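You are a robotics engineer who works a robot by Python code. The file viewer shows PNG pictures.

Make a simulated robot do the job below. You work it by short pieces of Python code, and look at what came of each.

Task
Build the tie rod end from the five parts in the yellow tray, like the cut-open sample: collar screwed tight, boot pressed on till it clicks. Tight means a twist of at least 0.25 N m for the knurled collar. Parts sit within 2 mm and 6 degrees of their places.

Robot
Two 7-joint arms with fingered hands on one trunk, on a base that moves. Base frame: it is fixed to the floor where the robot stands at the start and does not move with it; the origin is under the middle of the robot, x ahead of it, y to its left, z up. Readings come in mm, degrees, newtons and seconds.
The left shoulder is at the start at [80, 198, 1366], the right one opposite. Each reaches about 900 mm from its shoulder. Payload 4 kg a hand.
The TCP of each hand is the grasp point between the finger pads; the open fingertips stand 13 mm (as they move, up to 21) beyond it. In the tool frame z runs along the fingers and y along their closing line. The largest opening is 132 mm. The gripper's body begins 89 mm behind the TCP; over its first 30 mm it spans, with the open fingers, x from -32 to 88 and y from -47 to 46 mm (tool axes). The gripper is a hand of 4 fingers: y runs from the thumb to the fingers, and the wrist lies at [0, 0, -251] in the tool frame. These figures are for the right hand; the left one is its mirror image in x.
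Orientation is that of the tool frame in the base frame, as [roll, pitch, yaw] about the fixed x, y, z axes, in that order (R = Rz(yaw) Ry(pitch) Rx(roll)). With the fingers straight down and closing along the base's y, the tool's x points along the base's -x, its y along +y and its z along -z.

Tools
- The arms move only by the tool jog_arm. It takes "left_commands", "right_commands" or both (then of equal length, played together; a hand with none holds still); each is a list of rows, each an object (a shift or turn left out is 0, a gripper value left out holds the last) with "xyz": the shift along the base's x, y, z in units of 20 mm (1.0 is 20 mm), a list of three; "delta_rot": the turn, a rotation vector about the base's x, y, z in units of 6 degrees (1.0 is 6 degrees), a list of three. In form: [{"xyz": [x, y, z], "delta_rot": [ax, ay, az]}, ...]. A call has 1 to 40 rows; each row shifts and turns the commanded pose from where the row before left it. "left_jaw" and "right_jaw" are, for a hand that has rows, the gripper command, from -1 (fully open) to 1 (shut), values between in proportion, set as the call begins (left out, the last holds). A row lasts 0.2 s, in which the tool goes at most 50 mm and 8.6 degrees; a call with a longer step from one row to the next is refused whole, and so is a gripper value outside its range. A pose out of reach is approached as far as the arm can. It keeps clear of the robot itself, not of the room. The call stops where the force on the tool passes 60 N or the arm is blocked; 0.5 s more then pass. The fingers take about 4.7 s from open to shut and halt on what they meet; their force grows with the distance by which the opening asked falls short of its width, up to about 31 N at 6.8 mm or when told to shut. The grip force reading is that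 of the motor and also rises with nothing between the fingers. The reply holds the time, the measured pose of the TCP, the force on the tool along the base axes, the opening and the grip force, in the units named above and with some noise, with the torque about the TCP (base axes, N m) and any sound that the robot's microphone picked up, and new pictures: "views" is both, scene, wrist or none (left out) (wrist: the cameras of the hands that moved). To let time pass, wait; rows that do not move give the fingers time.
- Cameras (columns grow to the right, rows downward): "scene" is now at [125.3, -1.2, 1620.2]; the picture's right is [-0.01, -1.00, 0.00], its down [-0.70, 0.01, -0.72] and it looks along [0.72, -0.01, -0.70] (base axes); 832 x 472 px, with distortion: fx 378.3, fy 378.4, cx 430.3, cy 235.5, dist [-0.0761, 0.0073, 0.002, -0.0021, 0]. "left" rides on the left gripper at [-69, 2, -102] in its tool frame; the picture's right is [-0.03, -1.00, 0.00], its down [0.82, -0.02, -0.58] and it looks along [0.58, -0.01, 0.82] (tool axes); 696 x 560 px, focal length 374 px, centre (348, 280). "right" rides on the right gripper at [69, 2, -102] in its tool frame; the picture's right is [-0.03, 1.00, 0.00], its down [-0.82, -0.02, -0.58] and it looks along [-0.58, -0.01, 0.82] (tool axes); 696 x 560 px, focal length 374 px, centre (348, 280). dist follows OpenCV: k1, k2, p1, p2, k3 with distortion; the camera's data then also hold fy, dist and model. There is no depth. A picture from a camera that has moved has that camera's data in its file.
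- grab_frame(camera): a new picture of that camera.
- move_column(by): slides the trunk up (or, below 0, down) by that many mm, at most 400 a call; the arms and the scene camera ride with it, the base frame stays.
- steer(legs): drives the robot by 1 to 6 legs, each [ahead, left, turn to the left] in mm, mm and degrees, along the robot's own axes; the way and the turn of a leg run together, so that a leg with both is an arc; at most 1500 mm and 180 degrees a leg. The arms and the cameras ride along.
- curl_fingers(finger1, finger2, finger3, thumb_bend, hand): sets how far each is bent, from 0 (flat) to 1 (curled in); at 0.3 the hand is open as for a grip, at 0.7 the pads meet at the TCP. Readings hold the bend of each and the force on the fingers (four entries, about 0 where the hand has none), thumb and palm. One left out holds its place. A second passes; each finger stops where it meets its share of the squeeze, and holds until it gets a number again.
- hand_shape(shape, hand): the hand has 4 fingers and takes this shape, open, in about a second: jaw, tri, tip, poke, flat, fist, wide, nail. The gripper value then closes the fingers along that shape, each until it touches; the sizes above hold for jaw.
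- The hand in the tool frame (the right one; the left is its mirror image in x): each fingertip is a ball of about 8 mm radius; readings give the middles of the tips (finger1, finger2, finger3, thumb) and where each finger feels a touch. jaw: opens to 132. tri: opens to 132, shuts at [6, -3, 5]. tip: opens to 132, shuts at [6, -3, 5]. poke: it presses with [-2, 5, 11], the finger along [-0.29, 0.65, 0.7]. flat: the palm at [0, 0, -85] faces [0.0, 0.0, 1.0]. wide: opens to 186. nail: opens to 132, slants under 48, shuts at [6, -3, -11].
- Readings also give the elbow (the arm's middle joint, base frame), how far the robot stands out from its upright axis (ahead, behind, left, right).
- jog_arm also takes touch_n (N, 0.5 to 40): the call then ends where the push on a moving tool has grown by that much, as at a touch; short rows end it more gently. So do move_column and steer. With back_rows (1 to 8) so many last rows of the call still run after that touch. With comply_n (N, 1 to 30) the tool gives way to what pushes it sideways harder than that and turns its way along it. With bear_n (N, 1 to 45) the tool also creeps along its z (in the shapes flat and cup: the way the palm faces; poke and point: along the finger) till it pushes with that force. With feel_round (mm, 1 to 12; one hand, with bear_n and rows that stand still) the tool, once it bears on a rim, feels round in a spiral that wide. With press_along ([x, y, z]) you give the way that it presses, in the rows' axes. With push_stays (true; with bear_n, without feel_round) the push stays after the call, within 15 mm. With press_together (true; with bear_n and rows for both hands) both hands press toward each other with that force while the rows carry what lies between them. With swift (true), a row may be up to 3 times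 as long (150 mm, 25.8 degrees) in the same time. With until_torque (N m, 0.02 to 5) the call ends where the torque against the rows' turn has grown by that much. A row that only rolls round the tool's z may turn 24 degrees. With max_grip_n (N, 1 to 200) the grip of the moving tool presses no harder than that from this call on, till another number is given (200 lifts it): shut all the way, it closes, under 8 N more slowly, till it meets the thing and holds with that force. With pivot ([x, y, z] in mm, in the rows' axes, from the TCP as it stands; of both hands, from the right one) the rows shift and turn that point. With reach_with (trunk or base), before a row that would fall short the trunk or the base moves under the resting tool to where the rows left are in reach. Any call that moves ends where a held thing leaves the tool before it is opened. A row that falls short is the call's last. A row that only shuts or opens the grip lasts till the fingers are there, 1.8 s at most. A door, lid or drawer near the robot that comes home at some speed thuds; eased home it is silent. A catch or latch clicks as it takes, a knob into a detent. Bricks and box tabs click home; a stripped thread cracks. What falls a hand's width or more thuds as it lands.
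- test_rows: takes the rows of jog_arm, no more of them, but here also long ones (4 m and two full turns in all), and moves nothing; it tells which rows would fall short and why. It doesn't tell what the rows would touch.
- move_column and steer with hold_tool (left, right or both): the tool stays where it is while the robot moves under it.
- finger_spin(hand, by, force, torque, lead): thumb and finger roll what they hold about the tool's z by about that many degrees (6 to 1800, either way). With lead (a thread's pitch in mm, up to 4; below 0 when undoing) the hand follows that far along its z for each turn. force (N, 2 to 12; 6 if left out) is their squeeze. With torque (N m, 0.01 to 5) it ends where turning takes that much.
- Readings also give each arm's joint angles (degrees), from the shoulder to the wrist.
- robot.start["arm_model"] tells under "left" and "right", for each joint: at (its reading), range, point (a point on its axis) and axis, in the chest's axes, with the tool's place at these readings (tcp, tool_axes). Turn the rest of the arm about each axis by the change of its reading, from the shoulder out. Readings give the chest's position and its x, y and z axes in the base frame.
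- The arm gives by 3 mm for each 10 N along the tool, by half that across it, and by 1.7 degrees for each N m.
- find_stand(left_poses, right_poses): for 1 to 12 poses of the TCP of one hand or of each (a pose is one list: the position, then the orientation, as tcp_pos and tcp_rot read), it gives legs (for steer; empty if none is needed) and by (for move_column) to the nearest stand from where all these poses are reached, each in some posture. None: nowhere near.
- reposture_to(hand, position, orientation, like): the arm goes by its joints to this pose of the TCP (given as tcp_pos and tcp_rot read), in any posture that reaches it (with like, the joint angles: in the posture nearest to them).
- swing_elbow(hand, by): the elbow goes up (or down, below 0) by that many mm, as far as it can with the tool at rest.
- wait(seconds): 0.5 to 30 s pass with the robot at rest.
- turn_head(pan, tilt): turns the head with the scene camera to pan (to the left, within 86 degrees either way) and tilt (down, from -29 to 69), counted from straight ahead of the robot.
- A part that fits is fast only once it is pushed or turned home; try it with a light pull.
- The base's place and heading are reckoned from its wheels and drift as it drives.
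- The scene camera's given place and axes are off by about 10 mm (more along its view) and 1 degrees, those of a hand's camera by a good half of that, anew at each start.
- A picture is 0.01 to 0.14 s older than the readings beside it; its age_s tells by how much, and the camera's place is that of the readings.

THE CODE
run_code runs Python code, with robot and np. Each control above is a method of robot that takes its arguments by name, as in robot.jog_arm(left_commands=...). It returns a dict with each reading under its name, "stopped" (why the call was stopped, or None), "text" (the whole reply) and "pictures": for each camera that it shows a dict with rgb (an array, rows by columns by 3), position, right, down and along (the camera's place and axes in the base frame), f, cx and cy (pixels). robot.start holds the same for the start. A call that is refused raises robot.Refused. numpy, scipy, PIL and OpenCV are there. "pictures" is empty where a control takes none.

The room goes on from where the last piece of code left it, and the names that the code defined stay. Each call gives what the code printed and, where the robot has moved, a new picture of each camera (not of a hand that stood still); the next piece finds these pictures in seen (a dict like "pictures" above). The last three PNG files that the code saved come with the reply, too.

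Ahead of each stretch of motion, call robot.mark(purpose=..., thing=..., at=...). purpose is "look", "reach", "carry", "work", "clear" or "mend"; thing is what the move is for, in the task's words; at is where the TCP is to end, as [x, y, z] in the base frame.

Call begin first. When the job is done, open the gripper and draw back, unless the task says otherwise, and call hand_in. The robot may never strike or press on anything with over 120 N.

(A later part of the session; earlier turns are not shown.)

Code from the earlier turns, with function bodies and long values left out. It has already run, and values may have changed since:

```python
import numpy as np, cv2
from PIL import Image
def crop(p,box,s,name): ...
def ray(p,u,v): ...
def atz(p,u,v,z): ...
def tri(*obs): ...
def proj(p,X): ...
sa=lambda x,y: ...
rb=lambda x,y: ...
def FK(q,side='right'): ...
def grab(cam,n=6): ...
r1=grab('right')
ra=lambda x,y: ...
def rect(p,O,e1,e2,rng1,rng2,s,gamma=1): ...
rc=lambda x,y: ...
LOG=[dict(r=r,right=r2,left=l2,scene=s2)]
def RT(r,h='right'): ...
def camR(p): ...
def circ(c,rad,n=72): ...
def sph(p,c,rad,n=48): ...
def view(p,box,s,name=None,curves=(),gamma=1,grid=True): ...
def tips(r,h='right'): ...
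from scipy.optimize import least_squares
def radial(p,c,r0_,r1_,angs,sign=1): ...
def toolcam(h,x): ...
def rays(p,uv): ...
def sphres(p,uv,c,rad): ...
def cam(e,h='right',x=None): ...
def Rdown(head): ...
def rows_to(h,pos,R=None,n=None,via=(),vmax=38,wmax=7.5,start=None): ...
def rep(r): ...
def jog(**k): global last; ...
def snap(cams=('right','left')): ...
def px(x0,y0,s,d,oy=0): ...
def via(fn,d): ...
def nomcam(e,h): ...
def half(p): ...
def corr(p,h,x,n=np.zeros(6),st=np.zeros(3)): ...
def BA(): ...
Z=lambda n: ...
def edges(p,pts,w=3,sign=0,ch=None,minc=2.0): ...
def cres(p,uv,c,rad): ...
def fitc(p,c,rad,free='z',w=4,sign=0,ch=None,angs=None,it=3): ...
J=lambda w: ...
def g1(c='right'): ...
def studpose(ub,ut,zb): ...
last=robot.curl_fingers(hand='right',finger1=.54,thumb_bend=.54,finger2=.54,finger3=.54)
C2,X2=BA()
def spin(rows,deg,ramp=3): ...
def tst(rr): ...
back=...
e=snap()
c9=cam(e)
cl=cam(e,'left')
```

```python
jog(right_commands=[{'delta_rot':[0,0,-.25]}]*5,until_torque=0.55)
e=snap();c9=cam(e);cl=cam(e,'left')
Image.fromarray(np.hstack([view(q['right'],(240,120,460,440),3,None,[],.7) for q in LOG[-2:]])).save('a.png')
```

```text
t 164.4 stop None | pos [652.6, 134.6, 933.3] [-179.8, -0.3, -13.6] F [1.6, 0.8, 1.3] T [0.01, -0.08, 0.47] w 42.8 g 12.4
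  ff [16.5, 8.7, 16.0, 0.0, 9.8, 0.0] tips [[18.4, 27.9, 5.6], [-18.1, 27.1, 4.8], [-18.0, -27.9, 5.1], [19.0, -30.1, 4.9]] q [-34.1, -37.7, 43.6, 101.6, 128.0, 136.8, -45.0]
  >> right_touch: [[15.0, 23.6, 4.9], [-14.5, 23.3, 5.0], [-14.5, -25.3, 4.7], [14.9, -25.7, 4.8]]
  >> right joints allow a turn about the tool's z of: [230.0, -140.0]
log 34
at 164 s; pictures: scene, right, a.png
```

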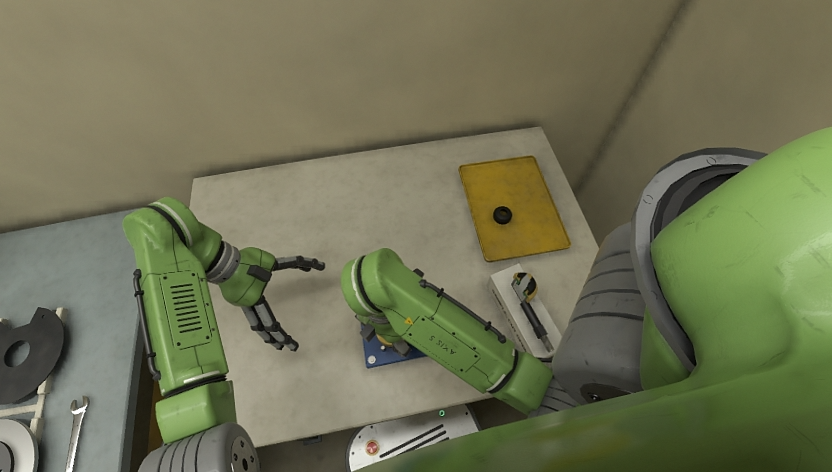

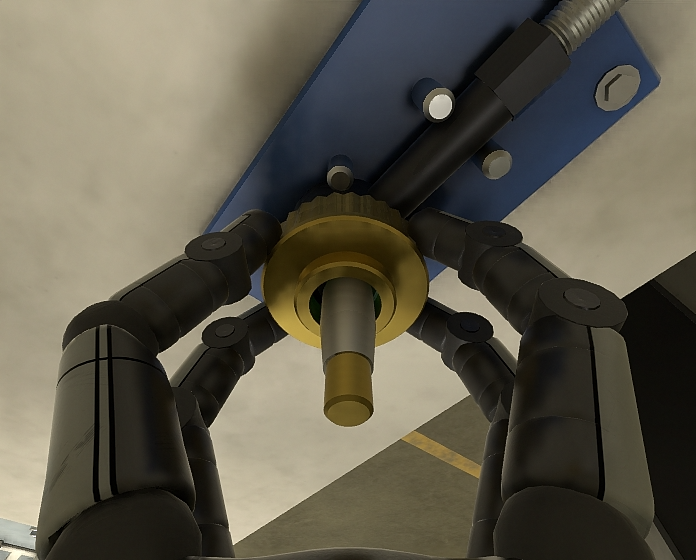

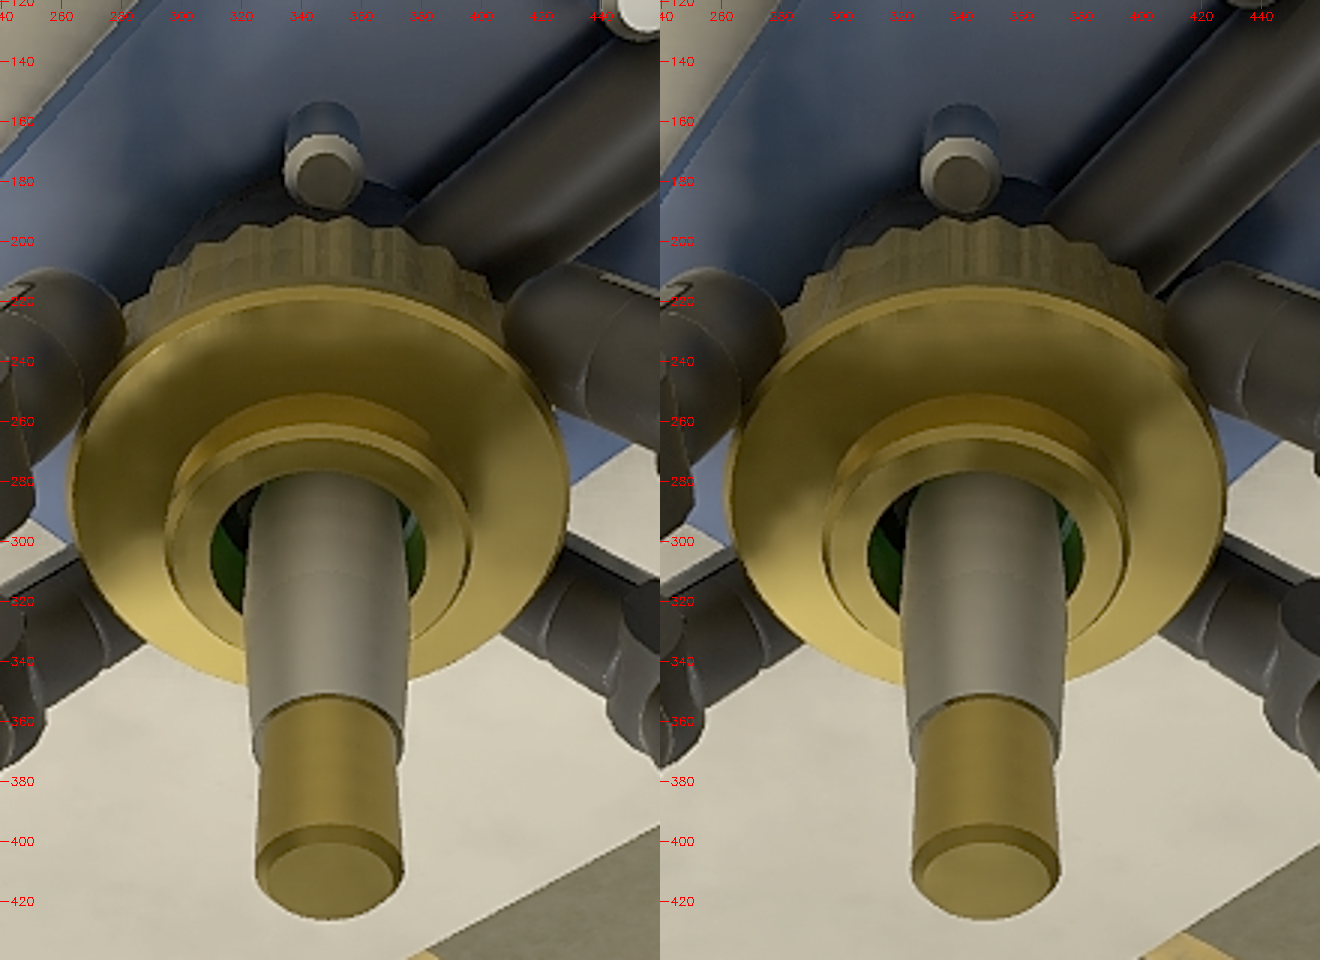

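```python
BT=np.array([1017.6,27.4,0]);p=c9['t']
rr=rows_to('right',BT+[0,0,945],Rdown(104),via=[p+[0,0,65],[655,134,1025],[760,134,1015],[930,100,985],[1017.6,27.4,975]],n=18,start=p)
t=tst(Z(1)+rr);print(t)
if t.startswith('every'):
    robot.mark(purpose='clear',thing='knurled collar',at=[652,134.5,1005])
    jog(right_commands=Z(1),right_jaw=J(58))
    robot.mark(purpose='reach',thing='boot',at=[1017.6,27.4,900])
    jog(right_commands=rr)
    e=snap();c9=cam(e);cl=cam(e,'left')
    view(c9,(270,150,430,310),6,'a.png',[circ(BT+[0,0,906],9),circ(BT+[0,0,894],23)],.5)
    view(cl,(280,210,480,440),5,'b.png',[],.8)
```

```text
every row is in reach
t 165.7 stop None | pos [652.2, 134.7, 932.9] [-179.9, -0.3, -14.3] F [0.1, -0.1, -0.4] T [-0.01, 0.02, 0.0] w 59.0 g 0.1
  ff [0.2, 0.0, 0.0, 0.1, 0.0, 0.0] tips [[18.0, 38.0, 5.5], [-18.2, 37.3, 5.1], [-17.8, -36.9, 4.6], [17.6, -37.0, 5.5]] q [-34.1, -37.6, 43.5, 101.5, 128.1, 136.9, -44.2]
  >> left_mean force: [0.02, -0.05, -0.08]
  >> right_mean force: [0.51, 0.03, 1.02]
  >> right joints allow a turn about the tool's z of: [230.0, -140.0]
t 169.7 stop None | pos [1017.1, 27.8, 945.1] [179.8, 0.5, -76.6] F [-0.6, 0.5, -0.3] T [0.01, 0.04, 0.0] w 58.3 g 0.1
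  ff [0.0, 0.0, 0.0, 0.0, 0.0, 0.0] tips [[18.0, 38.0, 5.5], [-18.2, 37.3, 5.1], [-17.8, -36.9, 4.6], [17.6, -37.0, 5.5]] q [29.5, -5.0, 43.2, 67.3, 131.1, 133.6, -43.0]
  >> right joints allow a turn about the tool's z of: [220.0, -140.0]
log 35
at 170 s; pictures: scene, right, a.png, b.png
```

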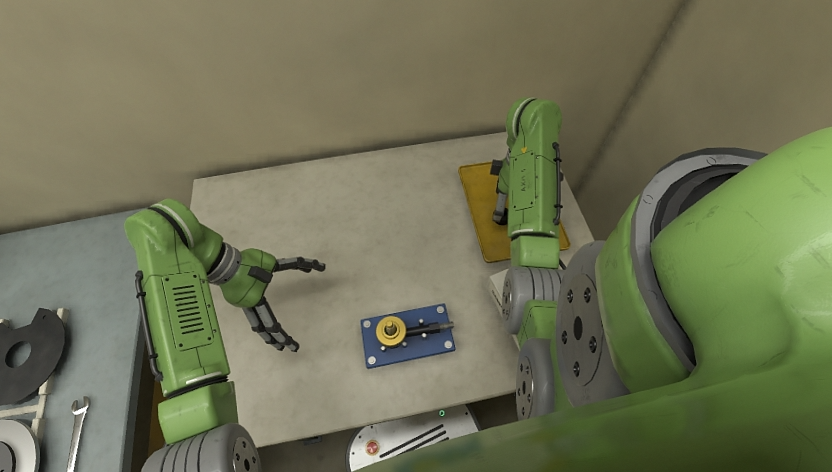

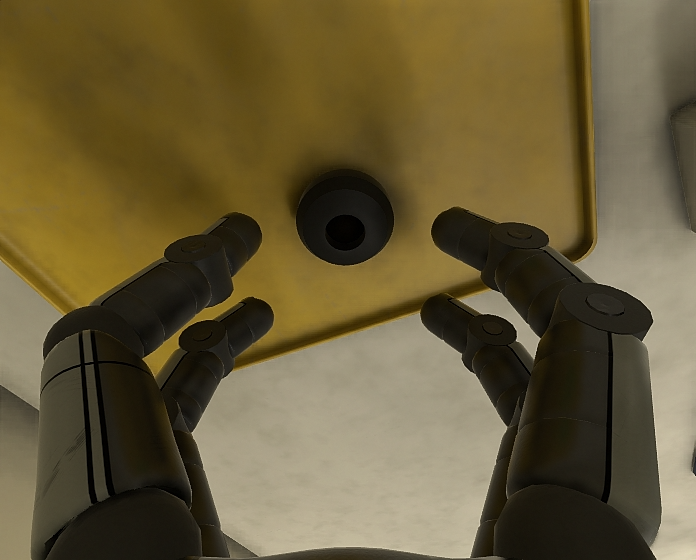

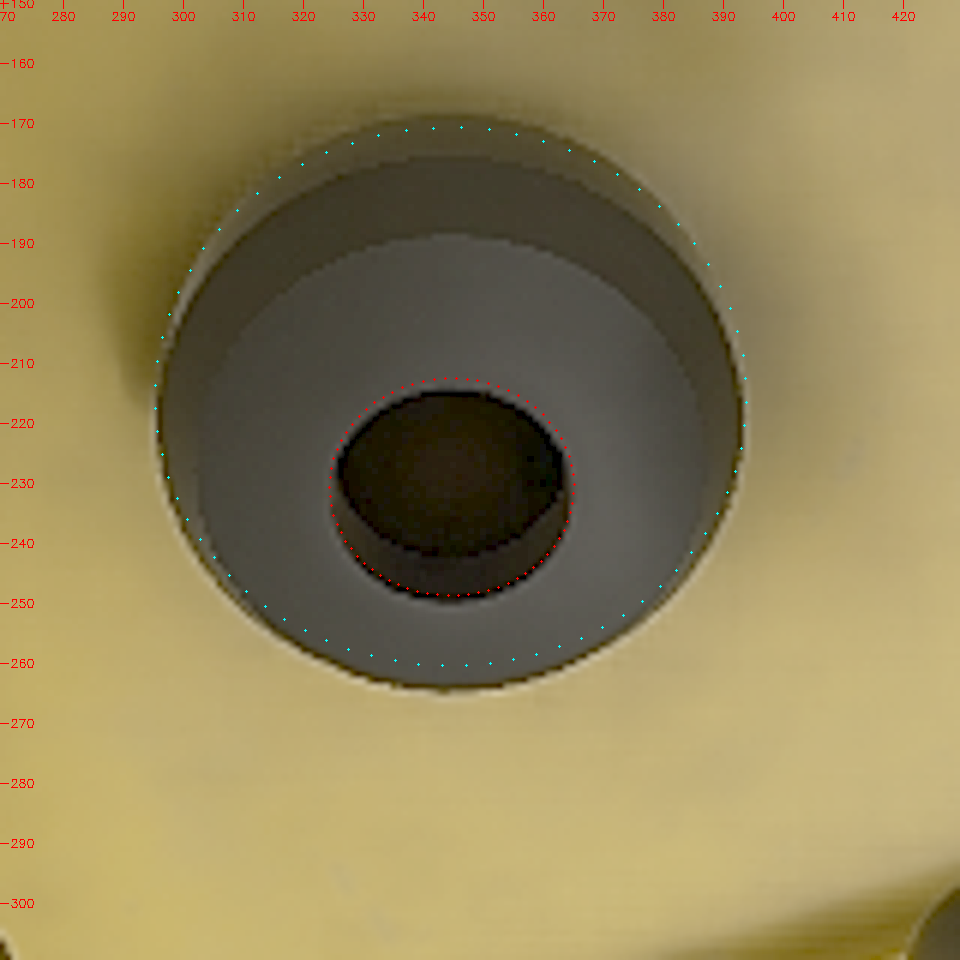

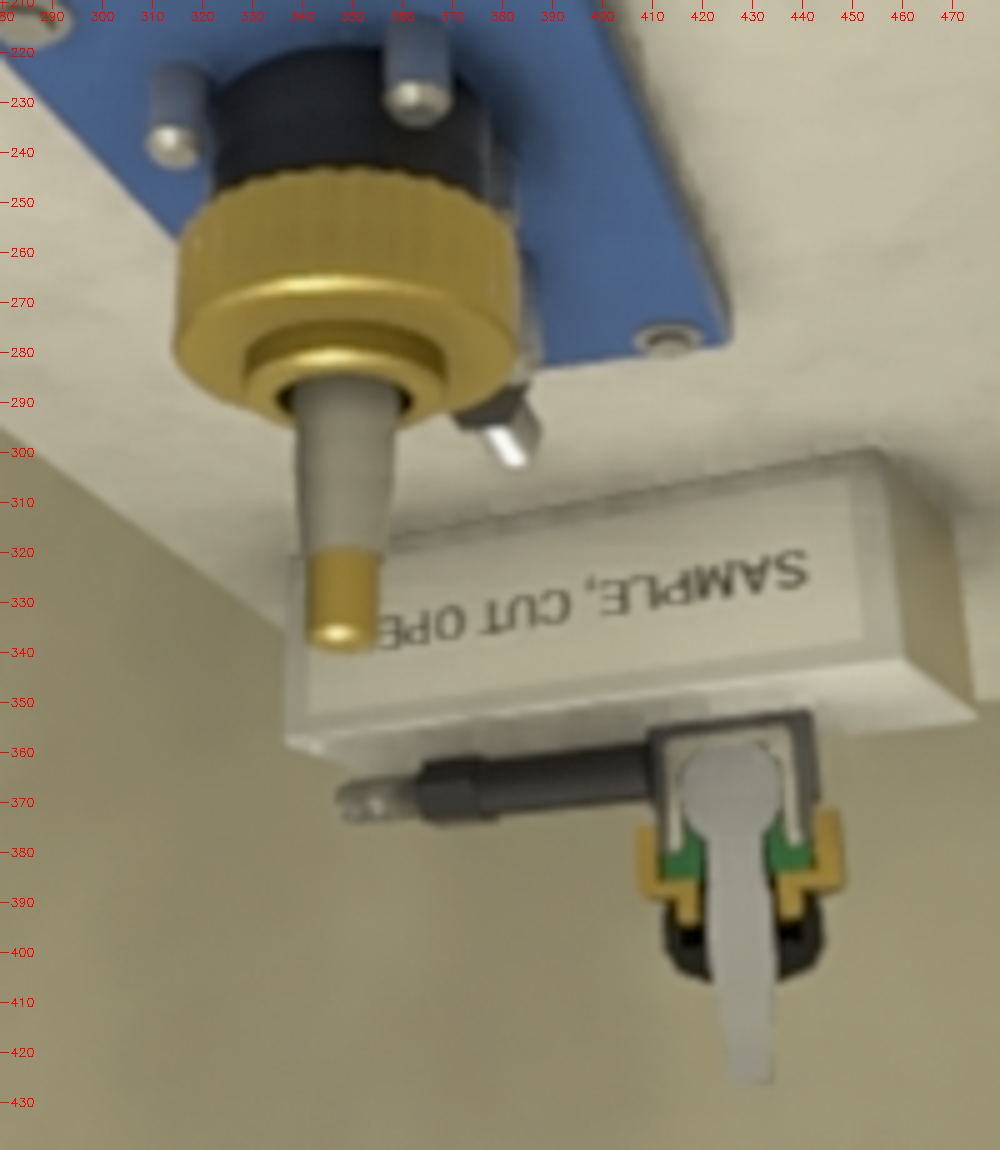

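```python
q=dict(c9);q['rgb']=(255*(c9['rgb']/255.)**.5).astype(np.uint8)
b,rb_=fitc(q,BT+[0,0,906],8.8,'r',sign=1,w=4)
def prof(q,cxy,z,rad,angs,sign=0):
    for w in (4,2):
        uv,ok=edges(q,circ([*cxy,z],rad),w,sign,minc=1);a=np.arange(73)*5
        ok&=np.any([((a-lo)%360)<=(hi-lo) for lo,hi in angs],0)
        s=least_squares(lambda x:cres(q,uv[ok],np.r_[cxy,x[0]],x[1]),[z,rad],loss='cauchy',f_scale=.2);z,rad=s.x
    print('z',round(z,1),'r',round(rad,2),np.median(np.abs(s.fun)).round(2));return circ([*cxy,z],rad)
cs=[prof(q,b[:2],902,19.3,[(200,370)]),prof(q,b[:2],897,22.3,[(185,385)]),prof(q,b[:2],884,21,[(240,330)])]
view(c9,(270,150,430,310),6,'a.png',cs+[circ(b,rb_)],.5)
# sample section from the left camera, with the built part beside it at the same scale
ex=(X2['T1']-X2['T3'])*[1,1,0];ex/=np.linalg.norm(ex)
r1c=corr(half(r1),'right',C2['right'],st=np.array([-.57,2.51,-.16]))
TS,res=tri((r1c,*ra(987,368)[1:]),(cl,429.6,426));print('sample stud top',TS,res)
er=cl['right']*[1,1,0];er/=-np.linalg.norm(er)
HS=np.array([652.6,134.6,893.4])
im=np.ascontiguousarray(np.hstack([rect(cl,[TS[0],TS[1],938.3],ex,[0,0,1],(-40,40),(-5,100),8,.6),rect(r1c,[TS[0],TS[1],938.3],ex,[0,0,1],(-35,35),(-5,100),8,.6),rect(cl,HS,er,[0,0,1],(-35,35),(-5,100),8,.6)]))
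for z in range(0,100,10):
    for x in (0,620,1180): cv2.line(im,(x,(100-z)*8),(x+40,(100-z)*8),(255,0,0),1)
    cv2.putText(im,str(z),(42,(100-z)*8+4),0,.5,(255,0,0))
Image.fromarray(im).save('b.png')
```

```text
circle [1017.5    28.14  906.  ] 8.93 n 72 mad 0.05 rel tcp [  0.44   0.14 -38.91]
z 902.4 r 18.97 0.04
z 896.8 r 22.64 0.04
z 887.1 r 22.41 0.05
sample stud top [ 818.64  -61.93 1035.92] [0.20538624103869121, 0.20538624103852812]
at 170 s; pictures: a.png, b.png
```

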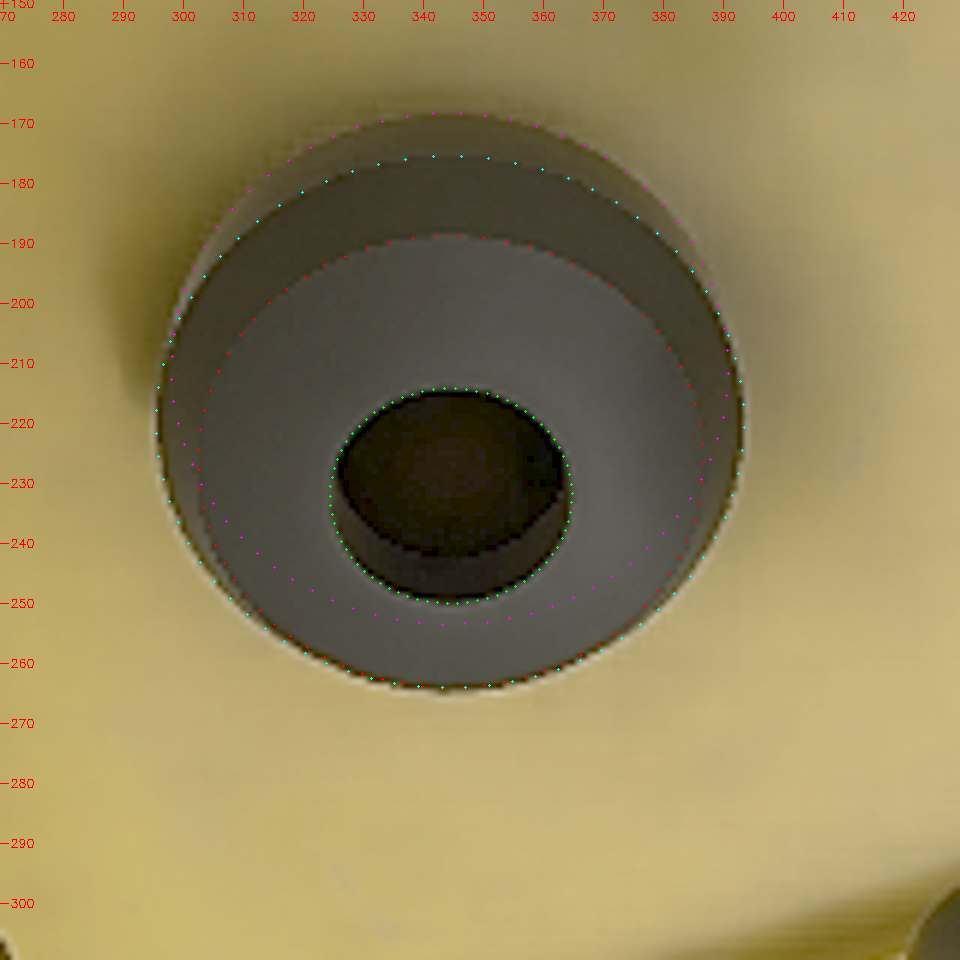

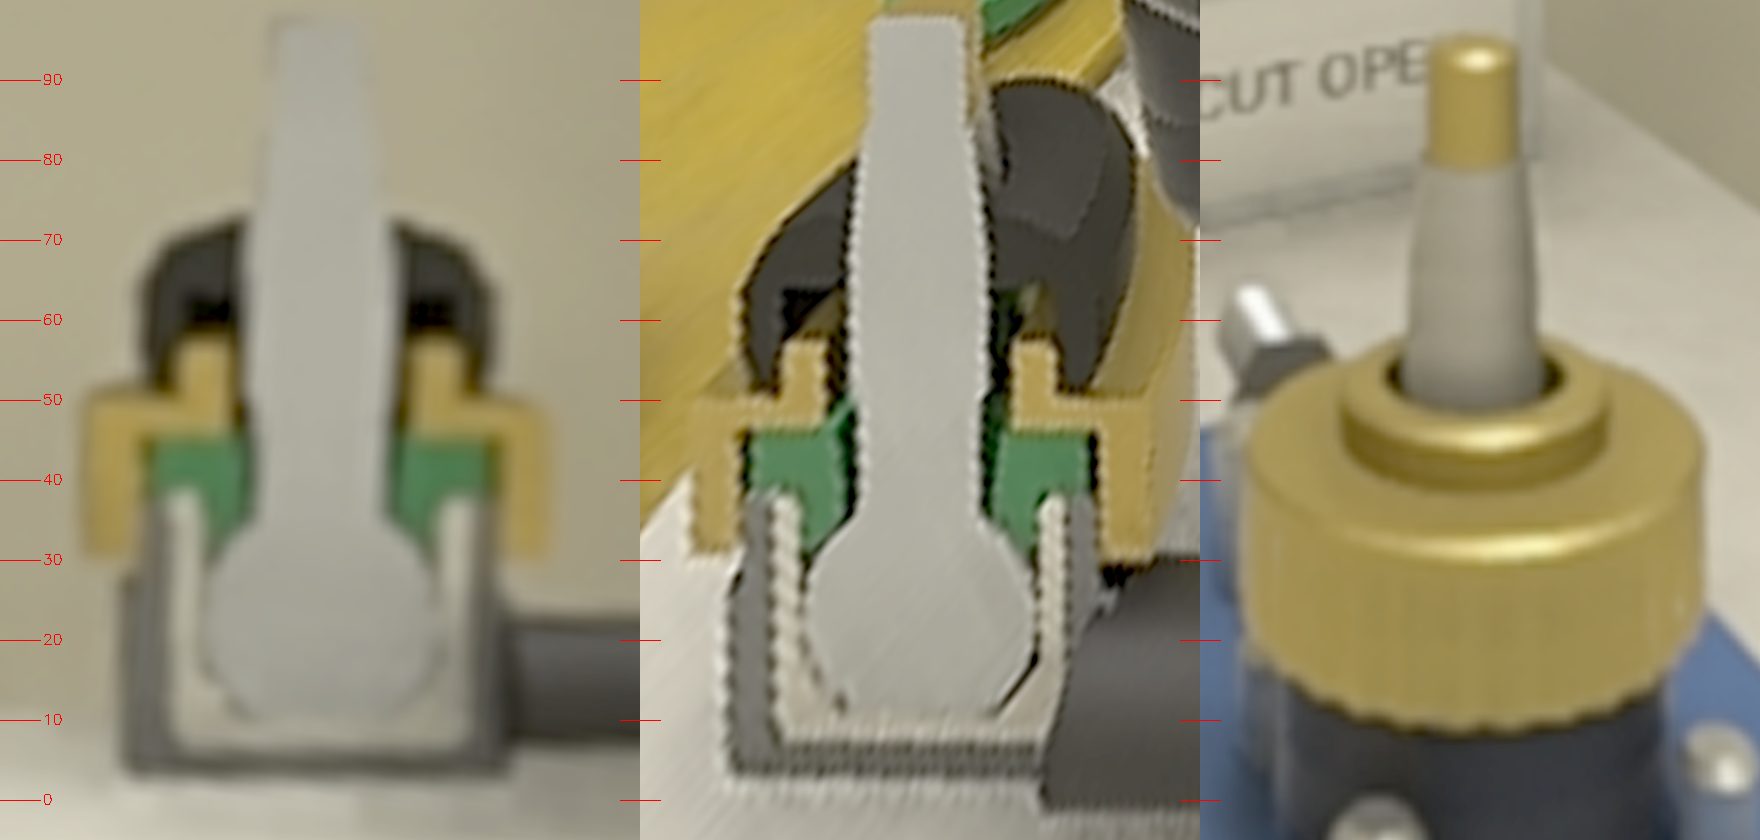

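```python
jog(right_commands=rows_to('right',[1017.5,28.1,899.8],Rdown(104),n=5,start=c9['t']),right_jaw=J(48))
jog(right_commands=Z(1),right_jaw=1,max_grip_n=16)
e=snap(('right',));c9=cam(e);q=dict(c9);q['rgb']=(255*(c9['rgb']/255.)**.5).astype(np.uint8)
b,_=fitc(q,c9['t']+[0,0,6.3],8.93,'z',sign=1,w=7);bo=c9['R'].T@(b-c9['t']);print(bo)
view(c9,(260,190,440,360),5,'a.png',[circ(b,8.93),circ(b-[0,0,3.6],18.97),circ(b-[0,0,9.2],22.64)],.5)
H0=np.array([652.5,134.6,0]);p=c9['t']
rr=rows_to('right',H0-(b-p)*[1,1,0]+[0,0,1012],Rdown(104),via=[p+[0,0,70],[930,105,985],[760,134,1016],[665,134,1022]],n=18,start=p);t=tst(rr);print(t)
if t.startswith('every') and sum(f>3 for f in last['right_finger forces'])==4:
    robot.mark(purpose='carry',thing='boot',at=[652.5,134.6,960])
    jog(right_commands=rr)
    e=snap();c9=cam(e);cl=cam(e,'left');b=c9['t']+c9['R']@bo;print(b)
    view(c9,(260,130,440,360),4.5,'b.png',[circ(b,8.93),circ(b-[0,0,9.2],22.64),circ(H0+[0,0,946.4],11.93)],.6)
    view(cl,(280,240,420,410),5,'c.png',[circ(b-[0,0,19],22.5),circ(b,9),circ(H0+[0,0,987.5],5)],.8)
```

```text
t 171.1 stop None | pos [1017.0, 26.3, 899.6] [-179.8, 0.0, -76.0] F [-1.5, 1.0, 0.1] T [0.04, 0.0, 0.02] w 46.8 g 0.1
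  ff [0.1, 0.1, 0.0, 0.0, 0.0, 0.1] tips [[18.2, 31.7, 4.9], [-17.7, 31.7, 5.9], [-18.1, -32.1, 5.6], [17.9, -32.0, 6.0]] q [29.2, -2.9, 35.6, 66.6, 137.3, 123.1, -36.8]
  >> right joints allow a turn about the tool's z of: [210.0, -140.0]
t 172.8 stop None | pos [1017.4, 26.1, 899.1] [-179.8, 0.0, -76.0] F [0.5, 0.8, 0.6] T [-0.01, 0.01, -0.02] w 24.8 g 11.3
  ff [12.7, 11.4, 11.3, 0.0, 11.7, 0.0] tips [[18.2, 19.8, 4.4], [-17.3, 19.5, 5.1], [-17.9, -18.8, 4.4], [18.9, -17.9, 4.2]] q [29.3, -2.8, 35.5, 66.5, 137.4, 122.9, -36.7]
  >> left_mean force: [-0.04, 0.23, -0.16]
  >> right_mean force: [0.08, -0.19, -0.19]
  >> right_touch: [[15.2, 15.8, 4.6], [-14.9, 17.1, 5.6], [-15.1, -16.3, 3.7], [15.2, -16.0, 5.0]]
  >> right joints allow a turn about the tool's z of: [210.0, -140.0]
log 36
circle [1015.91   26.89  907.21] 8.93 n 71 mad 0.04 rel tcp [-0.81  0.28  7.71]
[-0.47  0.69 -7.72]
every row is in reach
t 176.9 stop None | pos [655.3, 135.1, 1012.9] [-179.8, -0.3, -76.1] F [0.7, 0.0, 0.3] T [0.0, 0.02, -0.01] w 23.5 g 11.3
  ff [11.7, 12.5, 11.8, 0.0, 14.0, 0.1] tips [[18.2, 19.8, 4.4], [-17.3, 19.5, 5.1], [-17.9, -19.7, 4.8], [18.8, -18.2, 4.7]] q [-33.3, -42.4, 58.6, 101.9, 104.8, 164.7, -6.6]
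  >> right_touch: [[15.2, 15.4, 4.3], [-14.9, 16.3, 5.4], [-14.6, -15.5, 5.4], [15.0, -15.0, 5.4]]
  >> right joints allow a turn about the tool's z of: [170.0, -190.0]
log 37
[ 654.59  135.25 1020.69]
at 177 s; pictures: scene, right, a.png, b.png, c.png
```

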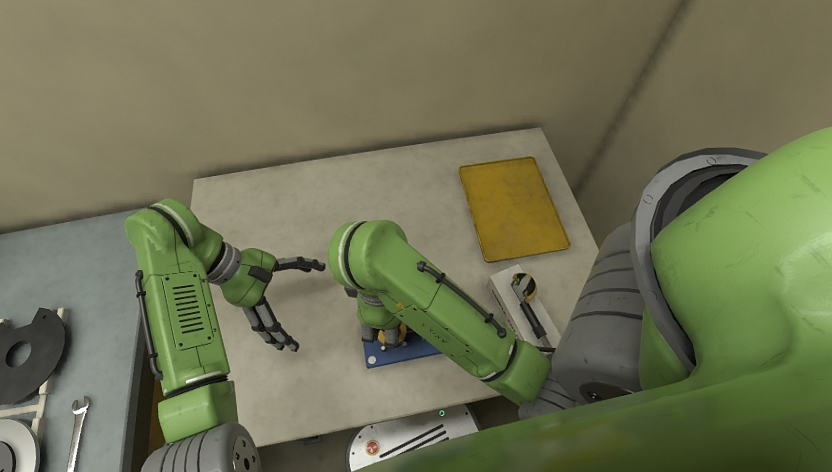

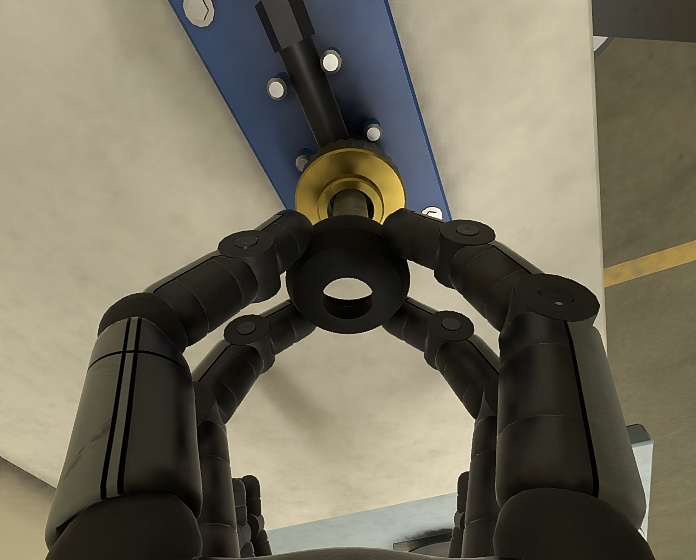

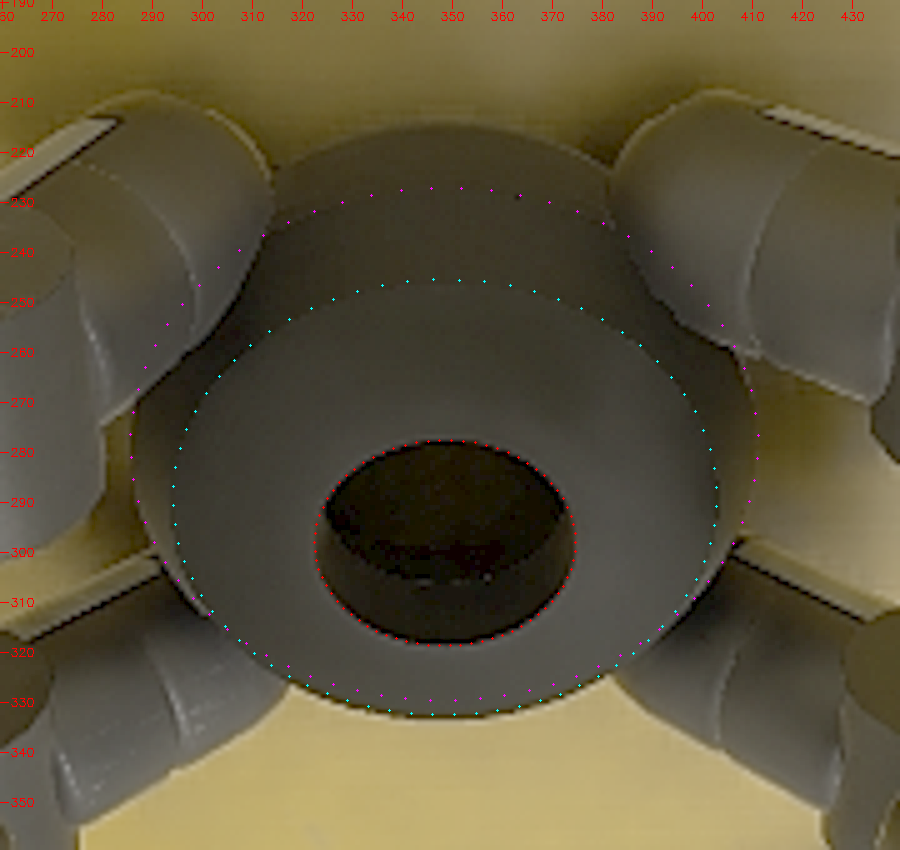

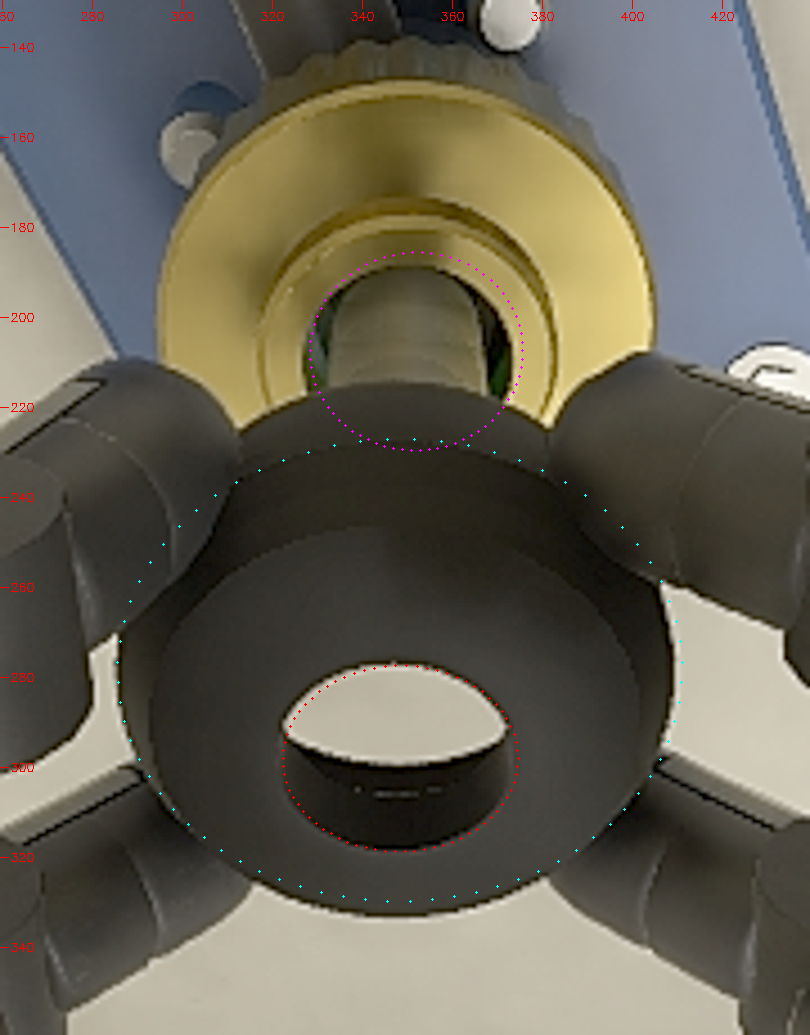

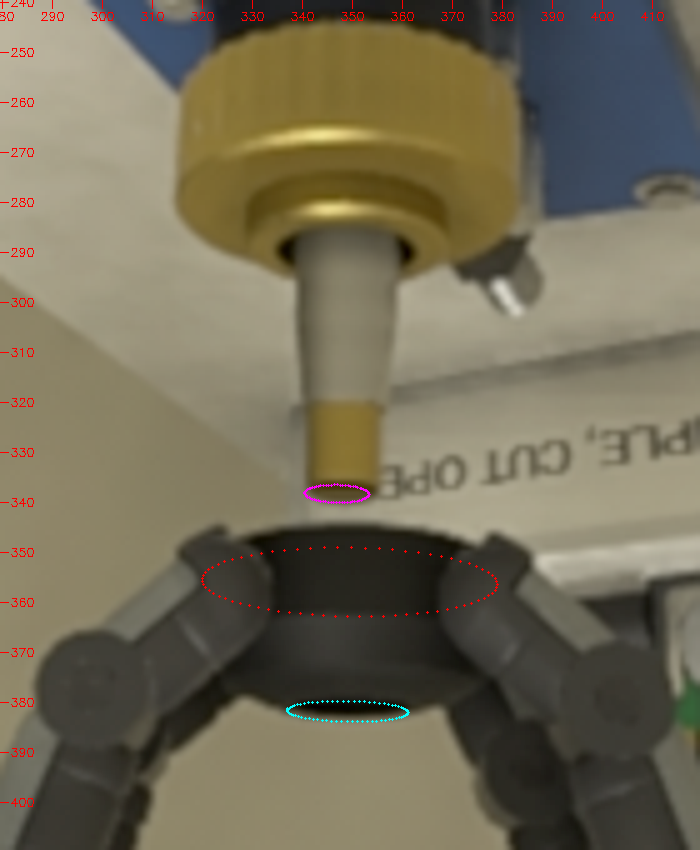

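```python
jog(right_commands=[{'xyz':[-.015,.008,-.25]}]*3+[{'xyz':[0,0,-.25]}]*6+[{'xyz':[0,0,-.15]}]*5,touch_n=6)
e=snap();c9=cam(e);cl=cam(e,'left');b=c9['t']+c9['R']@bo;print(b)
view(c9,(260,150,440,390),4,'b.png',[circ(b,8.93),circ(b-[0,0,9.2],22.64)],.6)
view(cl,(280,220,420,360),6,'c.png',[circ(H0+[0,0,961.6],9),circ(H0+[0,0,987.5],5)],.8)
```

```text
t 180.5 stop stopped in row 14 (right hand): the force on the tool changed by as much as was asked; the commanded pose now lies on the row's line, as far along as the tool got | pos [653.6, 135.8, 954.5] [-179.8, -0.3, -76.1] F [-0.5, -1.1, -0.4] T [0.0, -0.05, 0.04] w 23.6 g 16.0
  ff [16.5, 16.2, 16.2, 0.1, 17.6, 0.0] tips [[18.2, 19.8, 4.4], [-17.3, 19.5, 5.1], [-18.0, -18.5, 4.2], [19.5, -17.5, 5.3]] q [-33.8, -38.5, 46.9, 101.6, 123.9, 142.5, 13.0]
  >> right_touch: [[14.1, 15.9, 4.8], [-14.7, 15.7, 4.8], [-15.7, -14.3, 3.9], [15.4, -15.0, 4.6]]
  >> right joints allow a turn about the tool's z of: [170.0, -200.0]
  >> heard: snap
  >> stopped in row 14 (right hand): the force on the tool changed by as much as was asked; the commanded pose now lies on the row's line, as far along as the tool got
log 38
[652.66 135.98 962.19]
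at 181 s; pictures: scene, right, b.png, c.png
```

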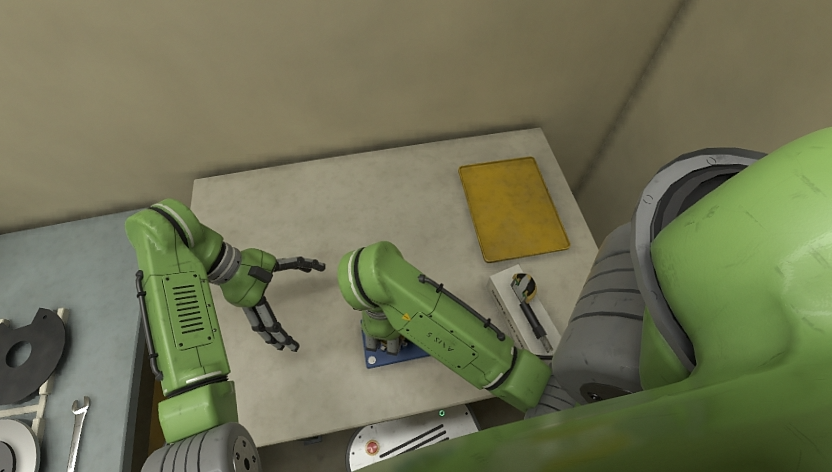

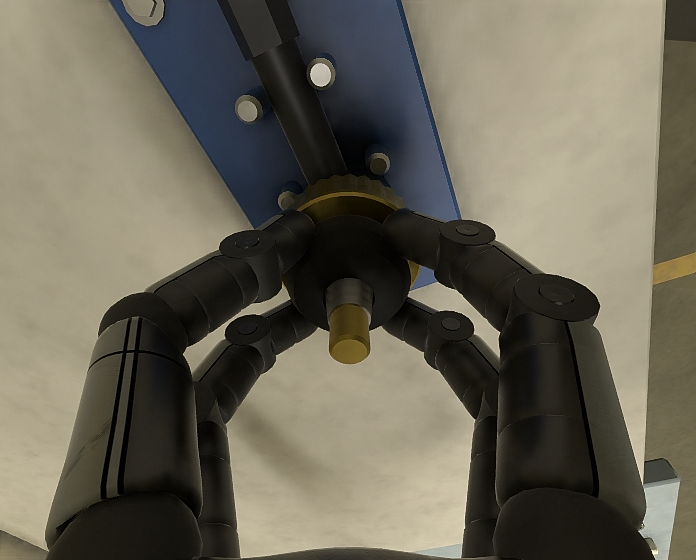

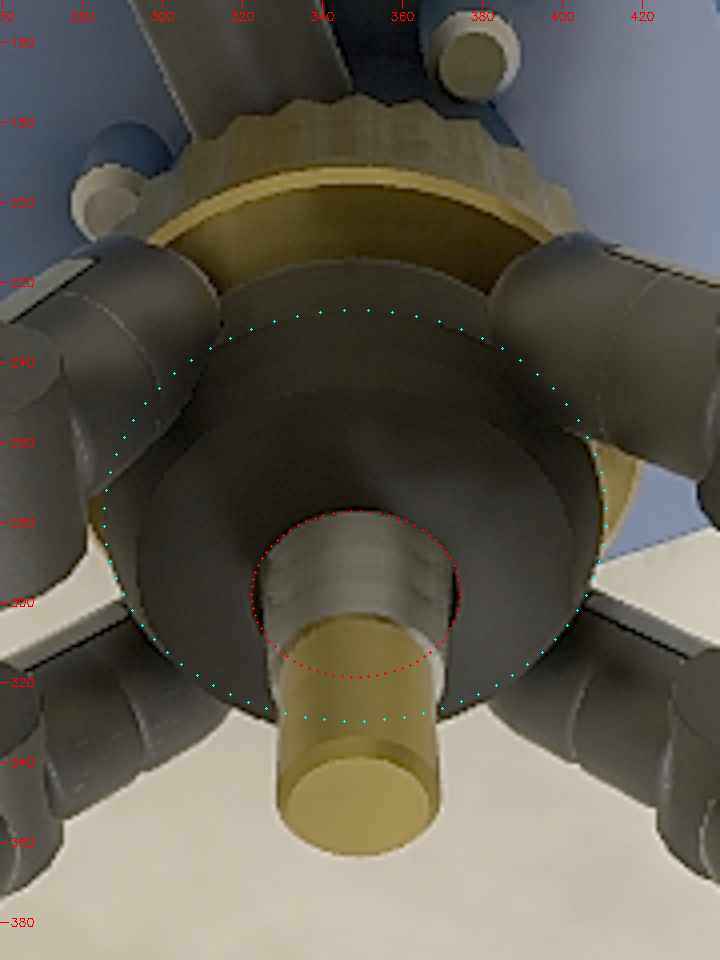

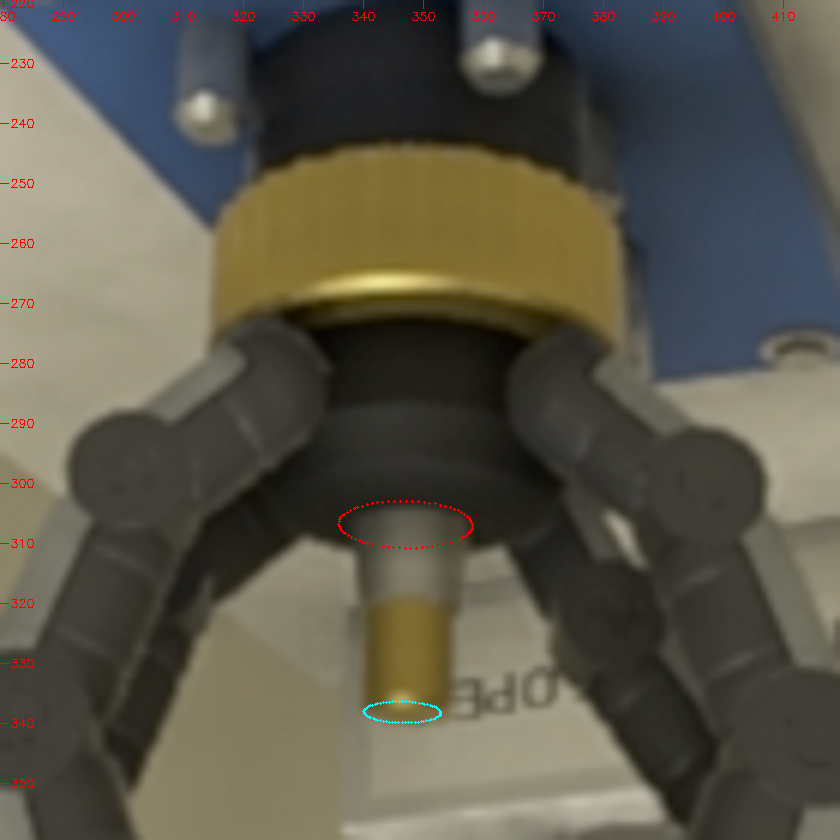

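```python
robot.mark(purpose='work',thing='boot',at=[653.4,135.6,954.3])
jog(right_commands=[{'xyz':[0,0,-.09]}]*2+Z(2));fa=g1('left')
jog(right_commands=[{'xyz':[0,0,.12]}]*2+Z(3));fb=g1('left')
Image.fromarray(np.hstack([view(f,(295,210,405,350),6,None,[],.7) for f in (fa,fb)])).save('a.png')
```

```text
t 181.8 stop None | pos [653.9, 135.5, 954.8] [-179.8, 0.0, -76.1] F [2.0, -0.4, 7.4] T [0.03, 0.0, 0.03] w 24.8 g 15.3
  ff [17.3, 16.7, 17.5, 0.0, 19.0, 0.0] tips [[17.6, 19.3, 3.7], [-17.9, 19.5, 4.3], [-18.0, -18.5, 4.2], [19.5, -17.5, 5.3]] q [-33.8, -38.4, 46.4, 102.0, 124.4, 141.9, 13.4]
  >> left_mean force: [0.0, 0.16, 0.13]
  >> right_mean force: [2.14, 0.17, 7.48]
  >> right_touch: [[15.0, 16.4, 4.0], [-14.6, 15.5, 4.3], [-15.0, -15.4, 4.3], [15.0, -15.4, 4.5]]
  >> right joints allow a turn about the tool's z of: [170.0, -200.0]
t 183.3 stop None | pos [652.9, 136.1, 954.6] [-179.8, -0.2, -76.0] F [0.5, 2.0, -4.6] T [0.09, -0.03, 0.07] w 24.8 g 15.8
  ff [16.2, 16.4, 17.5, 0.0, 17.7, 0.0] tips [[17.6, 19.3, 3.7], [-17.9, 19.5, 4.3], [-18.0, -18.5, 4.2], [19.5, -17.5, 5.3]] q [-33.9, -38.8, 46.7, 102.1, 124.1, 142.3, 13.1]
  >> left_mean force: [0.16, 0.05, -0.34]
  >> right_mean force: [1.8, 1.65, -3.8]
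  >> right_touch: [[14.9, 15.5, 3.9], [-15.3, 15.0, 4.7], [-14.8, -15.8, 3.5], [15.3, -14.8, 4.2]]
  >> right joints allow a turn about the tool's z of: [170.0, -200.0]
at 183 s; pictures: scene, a.png
```

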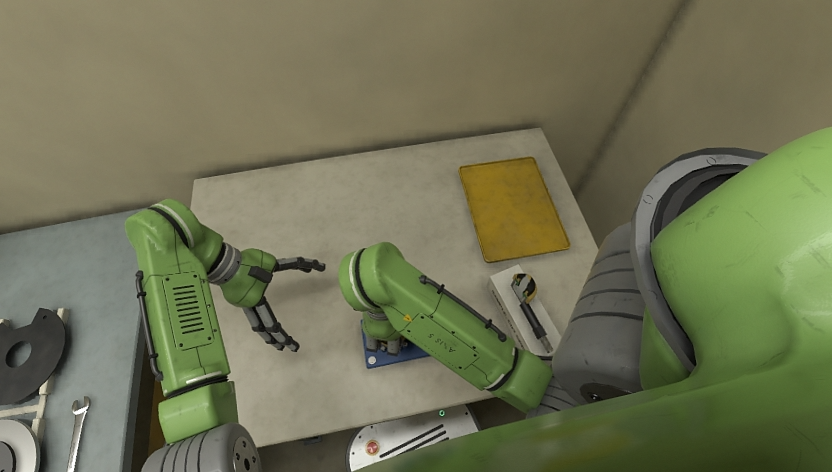

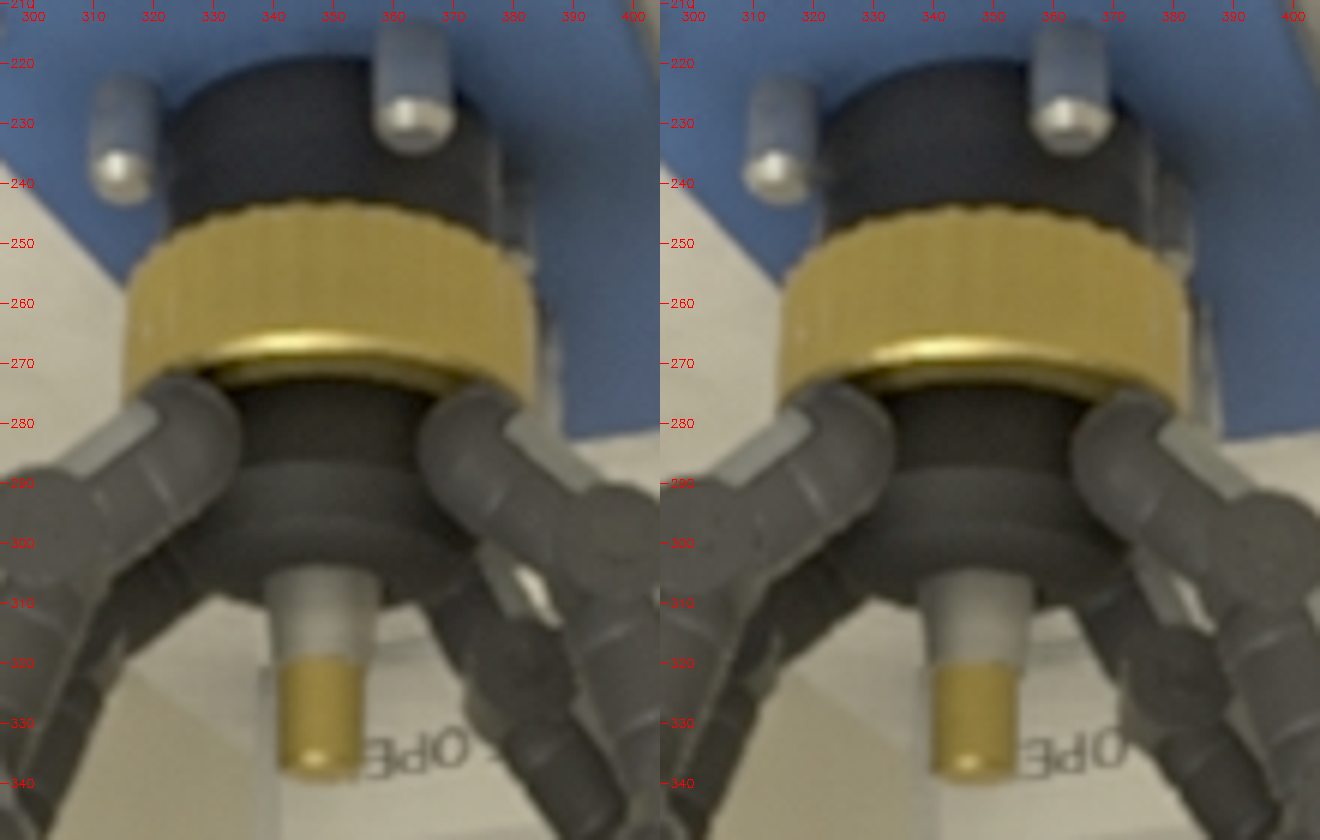

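```python
p=np.array(last['right_tcp_pos'])
rr=rows_to('right',[800,175,1025],None,via=[p+[0,0,45],p+[5,2,68]],n=9);t=tst(rr);print(t)
if t.startswith('every'):
    robot.mark(purpose='clear',thing='tie rod end',at=[800,175,1025])
    jog(right_commands=Z(1)+rr,right_jaw=J(62))
    e=snap(('right','left','scene'));cl=cam(e,'left')
    im=np.ascontiguousarray(np.hstack([rect(cl,[TS[0],TS[1],941.5],ex,[0,0,1],(-40,40),(-15,100),8,.6),rect(cl,[653,134.8,893.4],er,[0,0,1],(-45,45),(-15,100),8,.6)]))
    for z in range(0,100,10):
        cv2.line(im,(620,(100-z)*8),(660,(100-z)*8),(255,0,0),1);cv2.putText(im,str(z),(662,(100-z)*8+4),0,.5,(255,0,0))
    Image.fromarray(im).save('a.png')
    view(e['scene'],(340,140,590,380),4,'b.png',[],.8)
```

```text
every row is in reach
t 187.2 stop None | pos [800.4, 173.4, 1026.5] [179.9, -0.3, -76.1] F [-0.2, 0.5, -0.5] T [0.0, -0.01, -0.02] w 61.8 g 0.1
  ff [0.0, 0.0, 0.1, 0.1, 0.1, 0.0] tips [[17.5, 38.9, 5.4], [-17.6, 39.0, 4.9], [-17.7, -39.5, 5.1], [18.9, -39.4, 5.6]] q [-9.1, -31.6, 72.6, 73.9, 114.5, 154.1, -21.1]
  >> right joints allow a turn about the tool's z of: [200.0, -160.0]
log 39
at 187 s; pictures: scene, right, a.png, b.png
```

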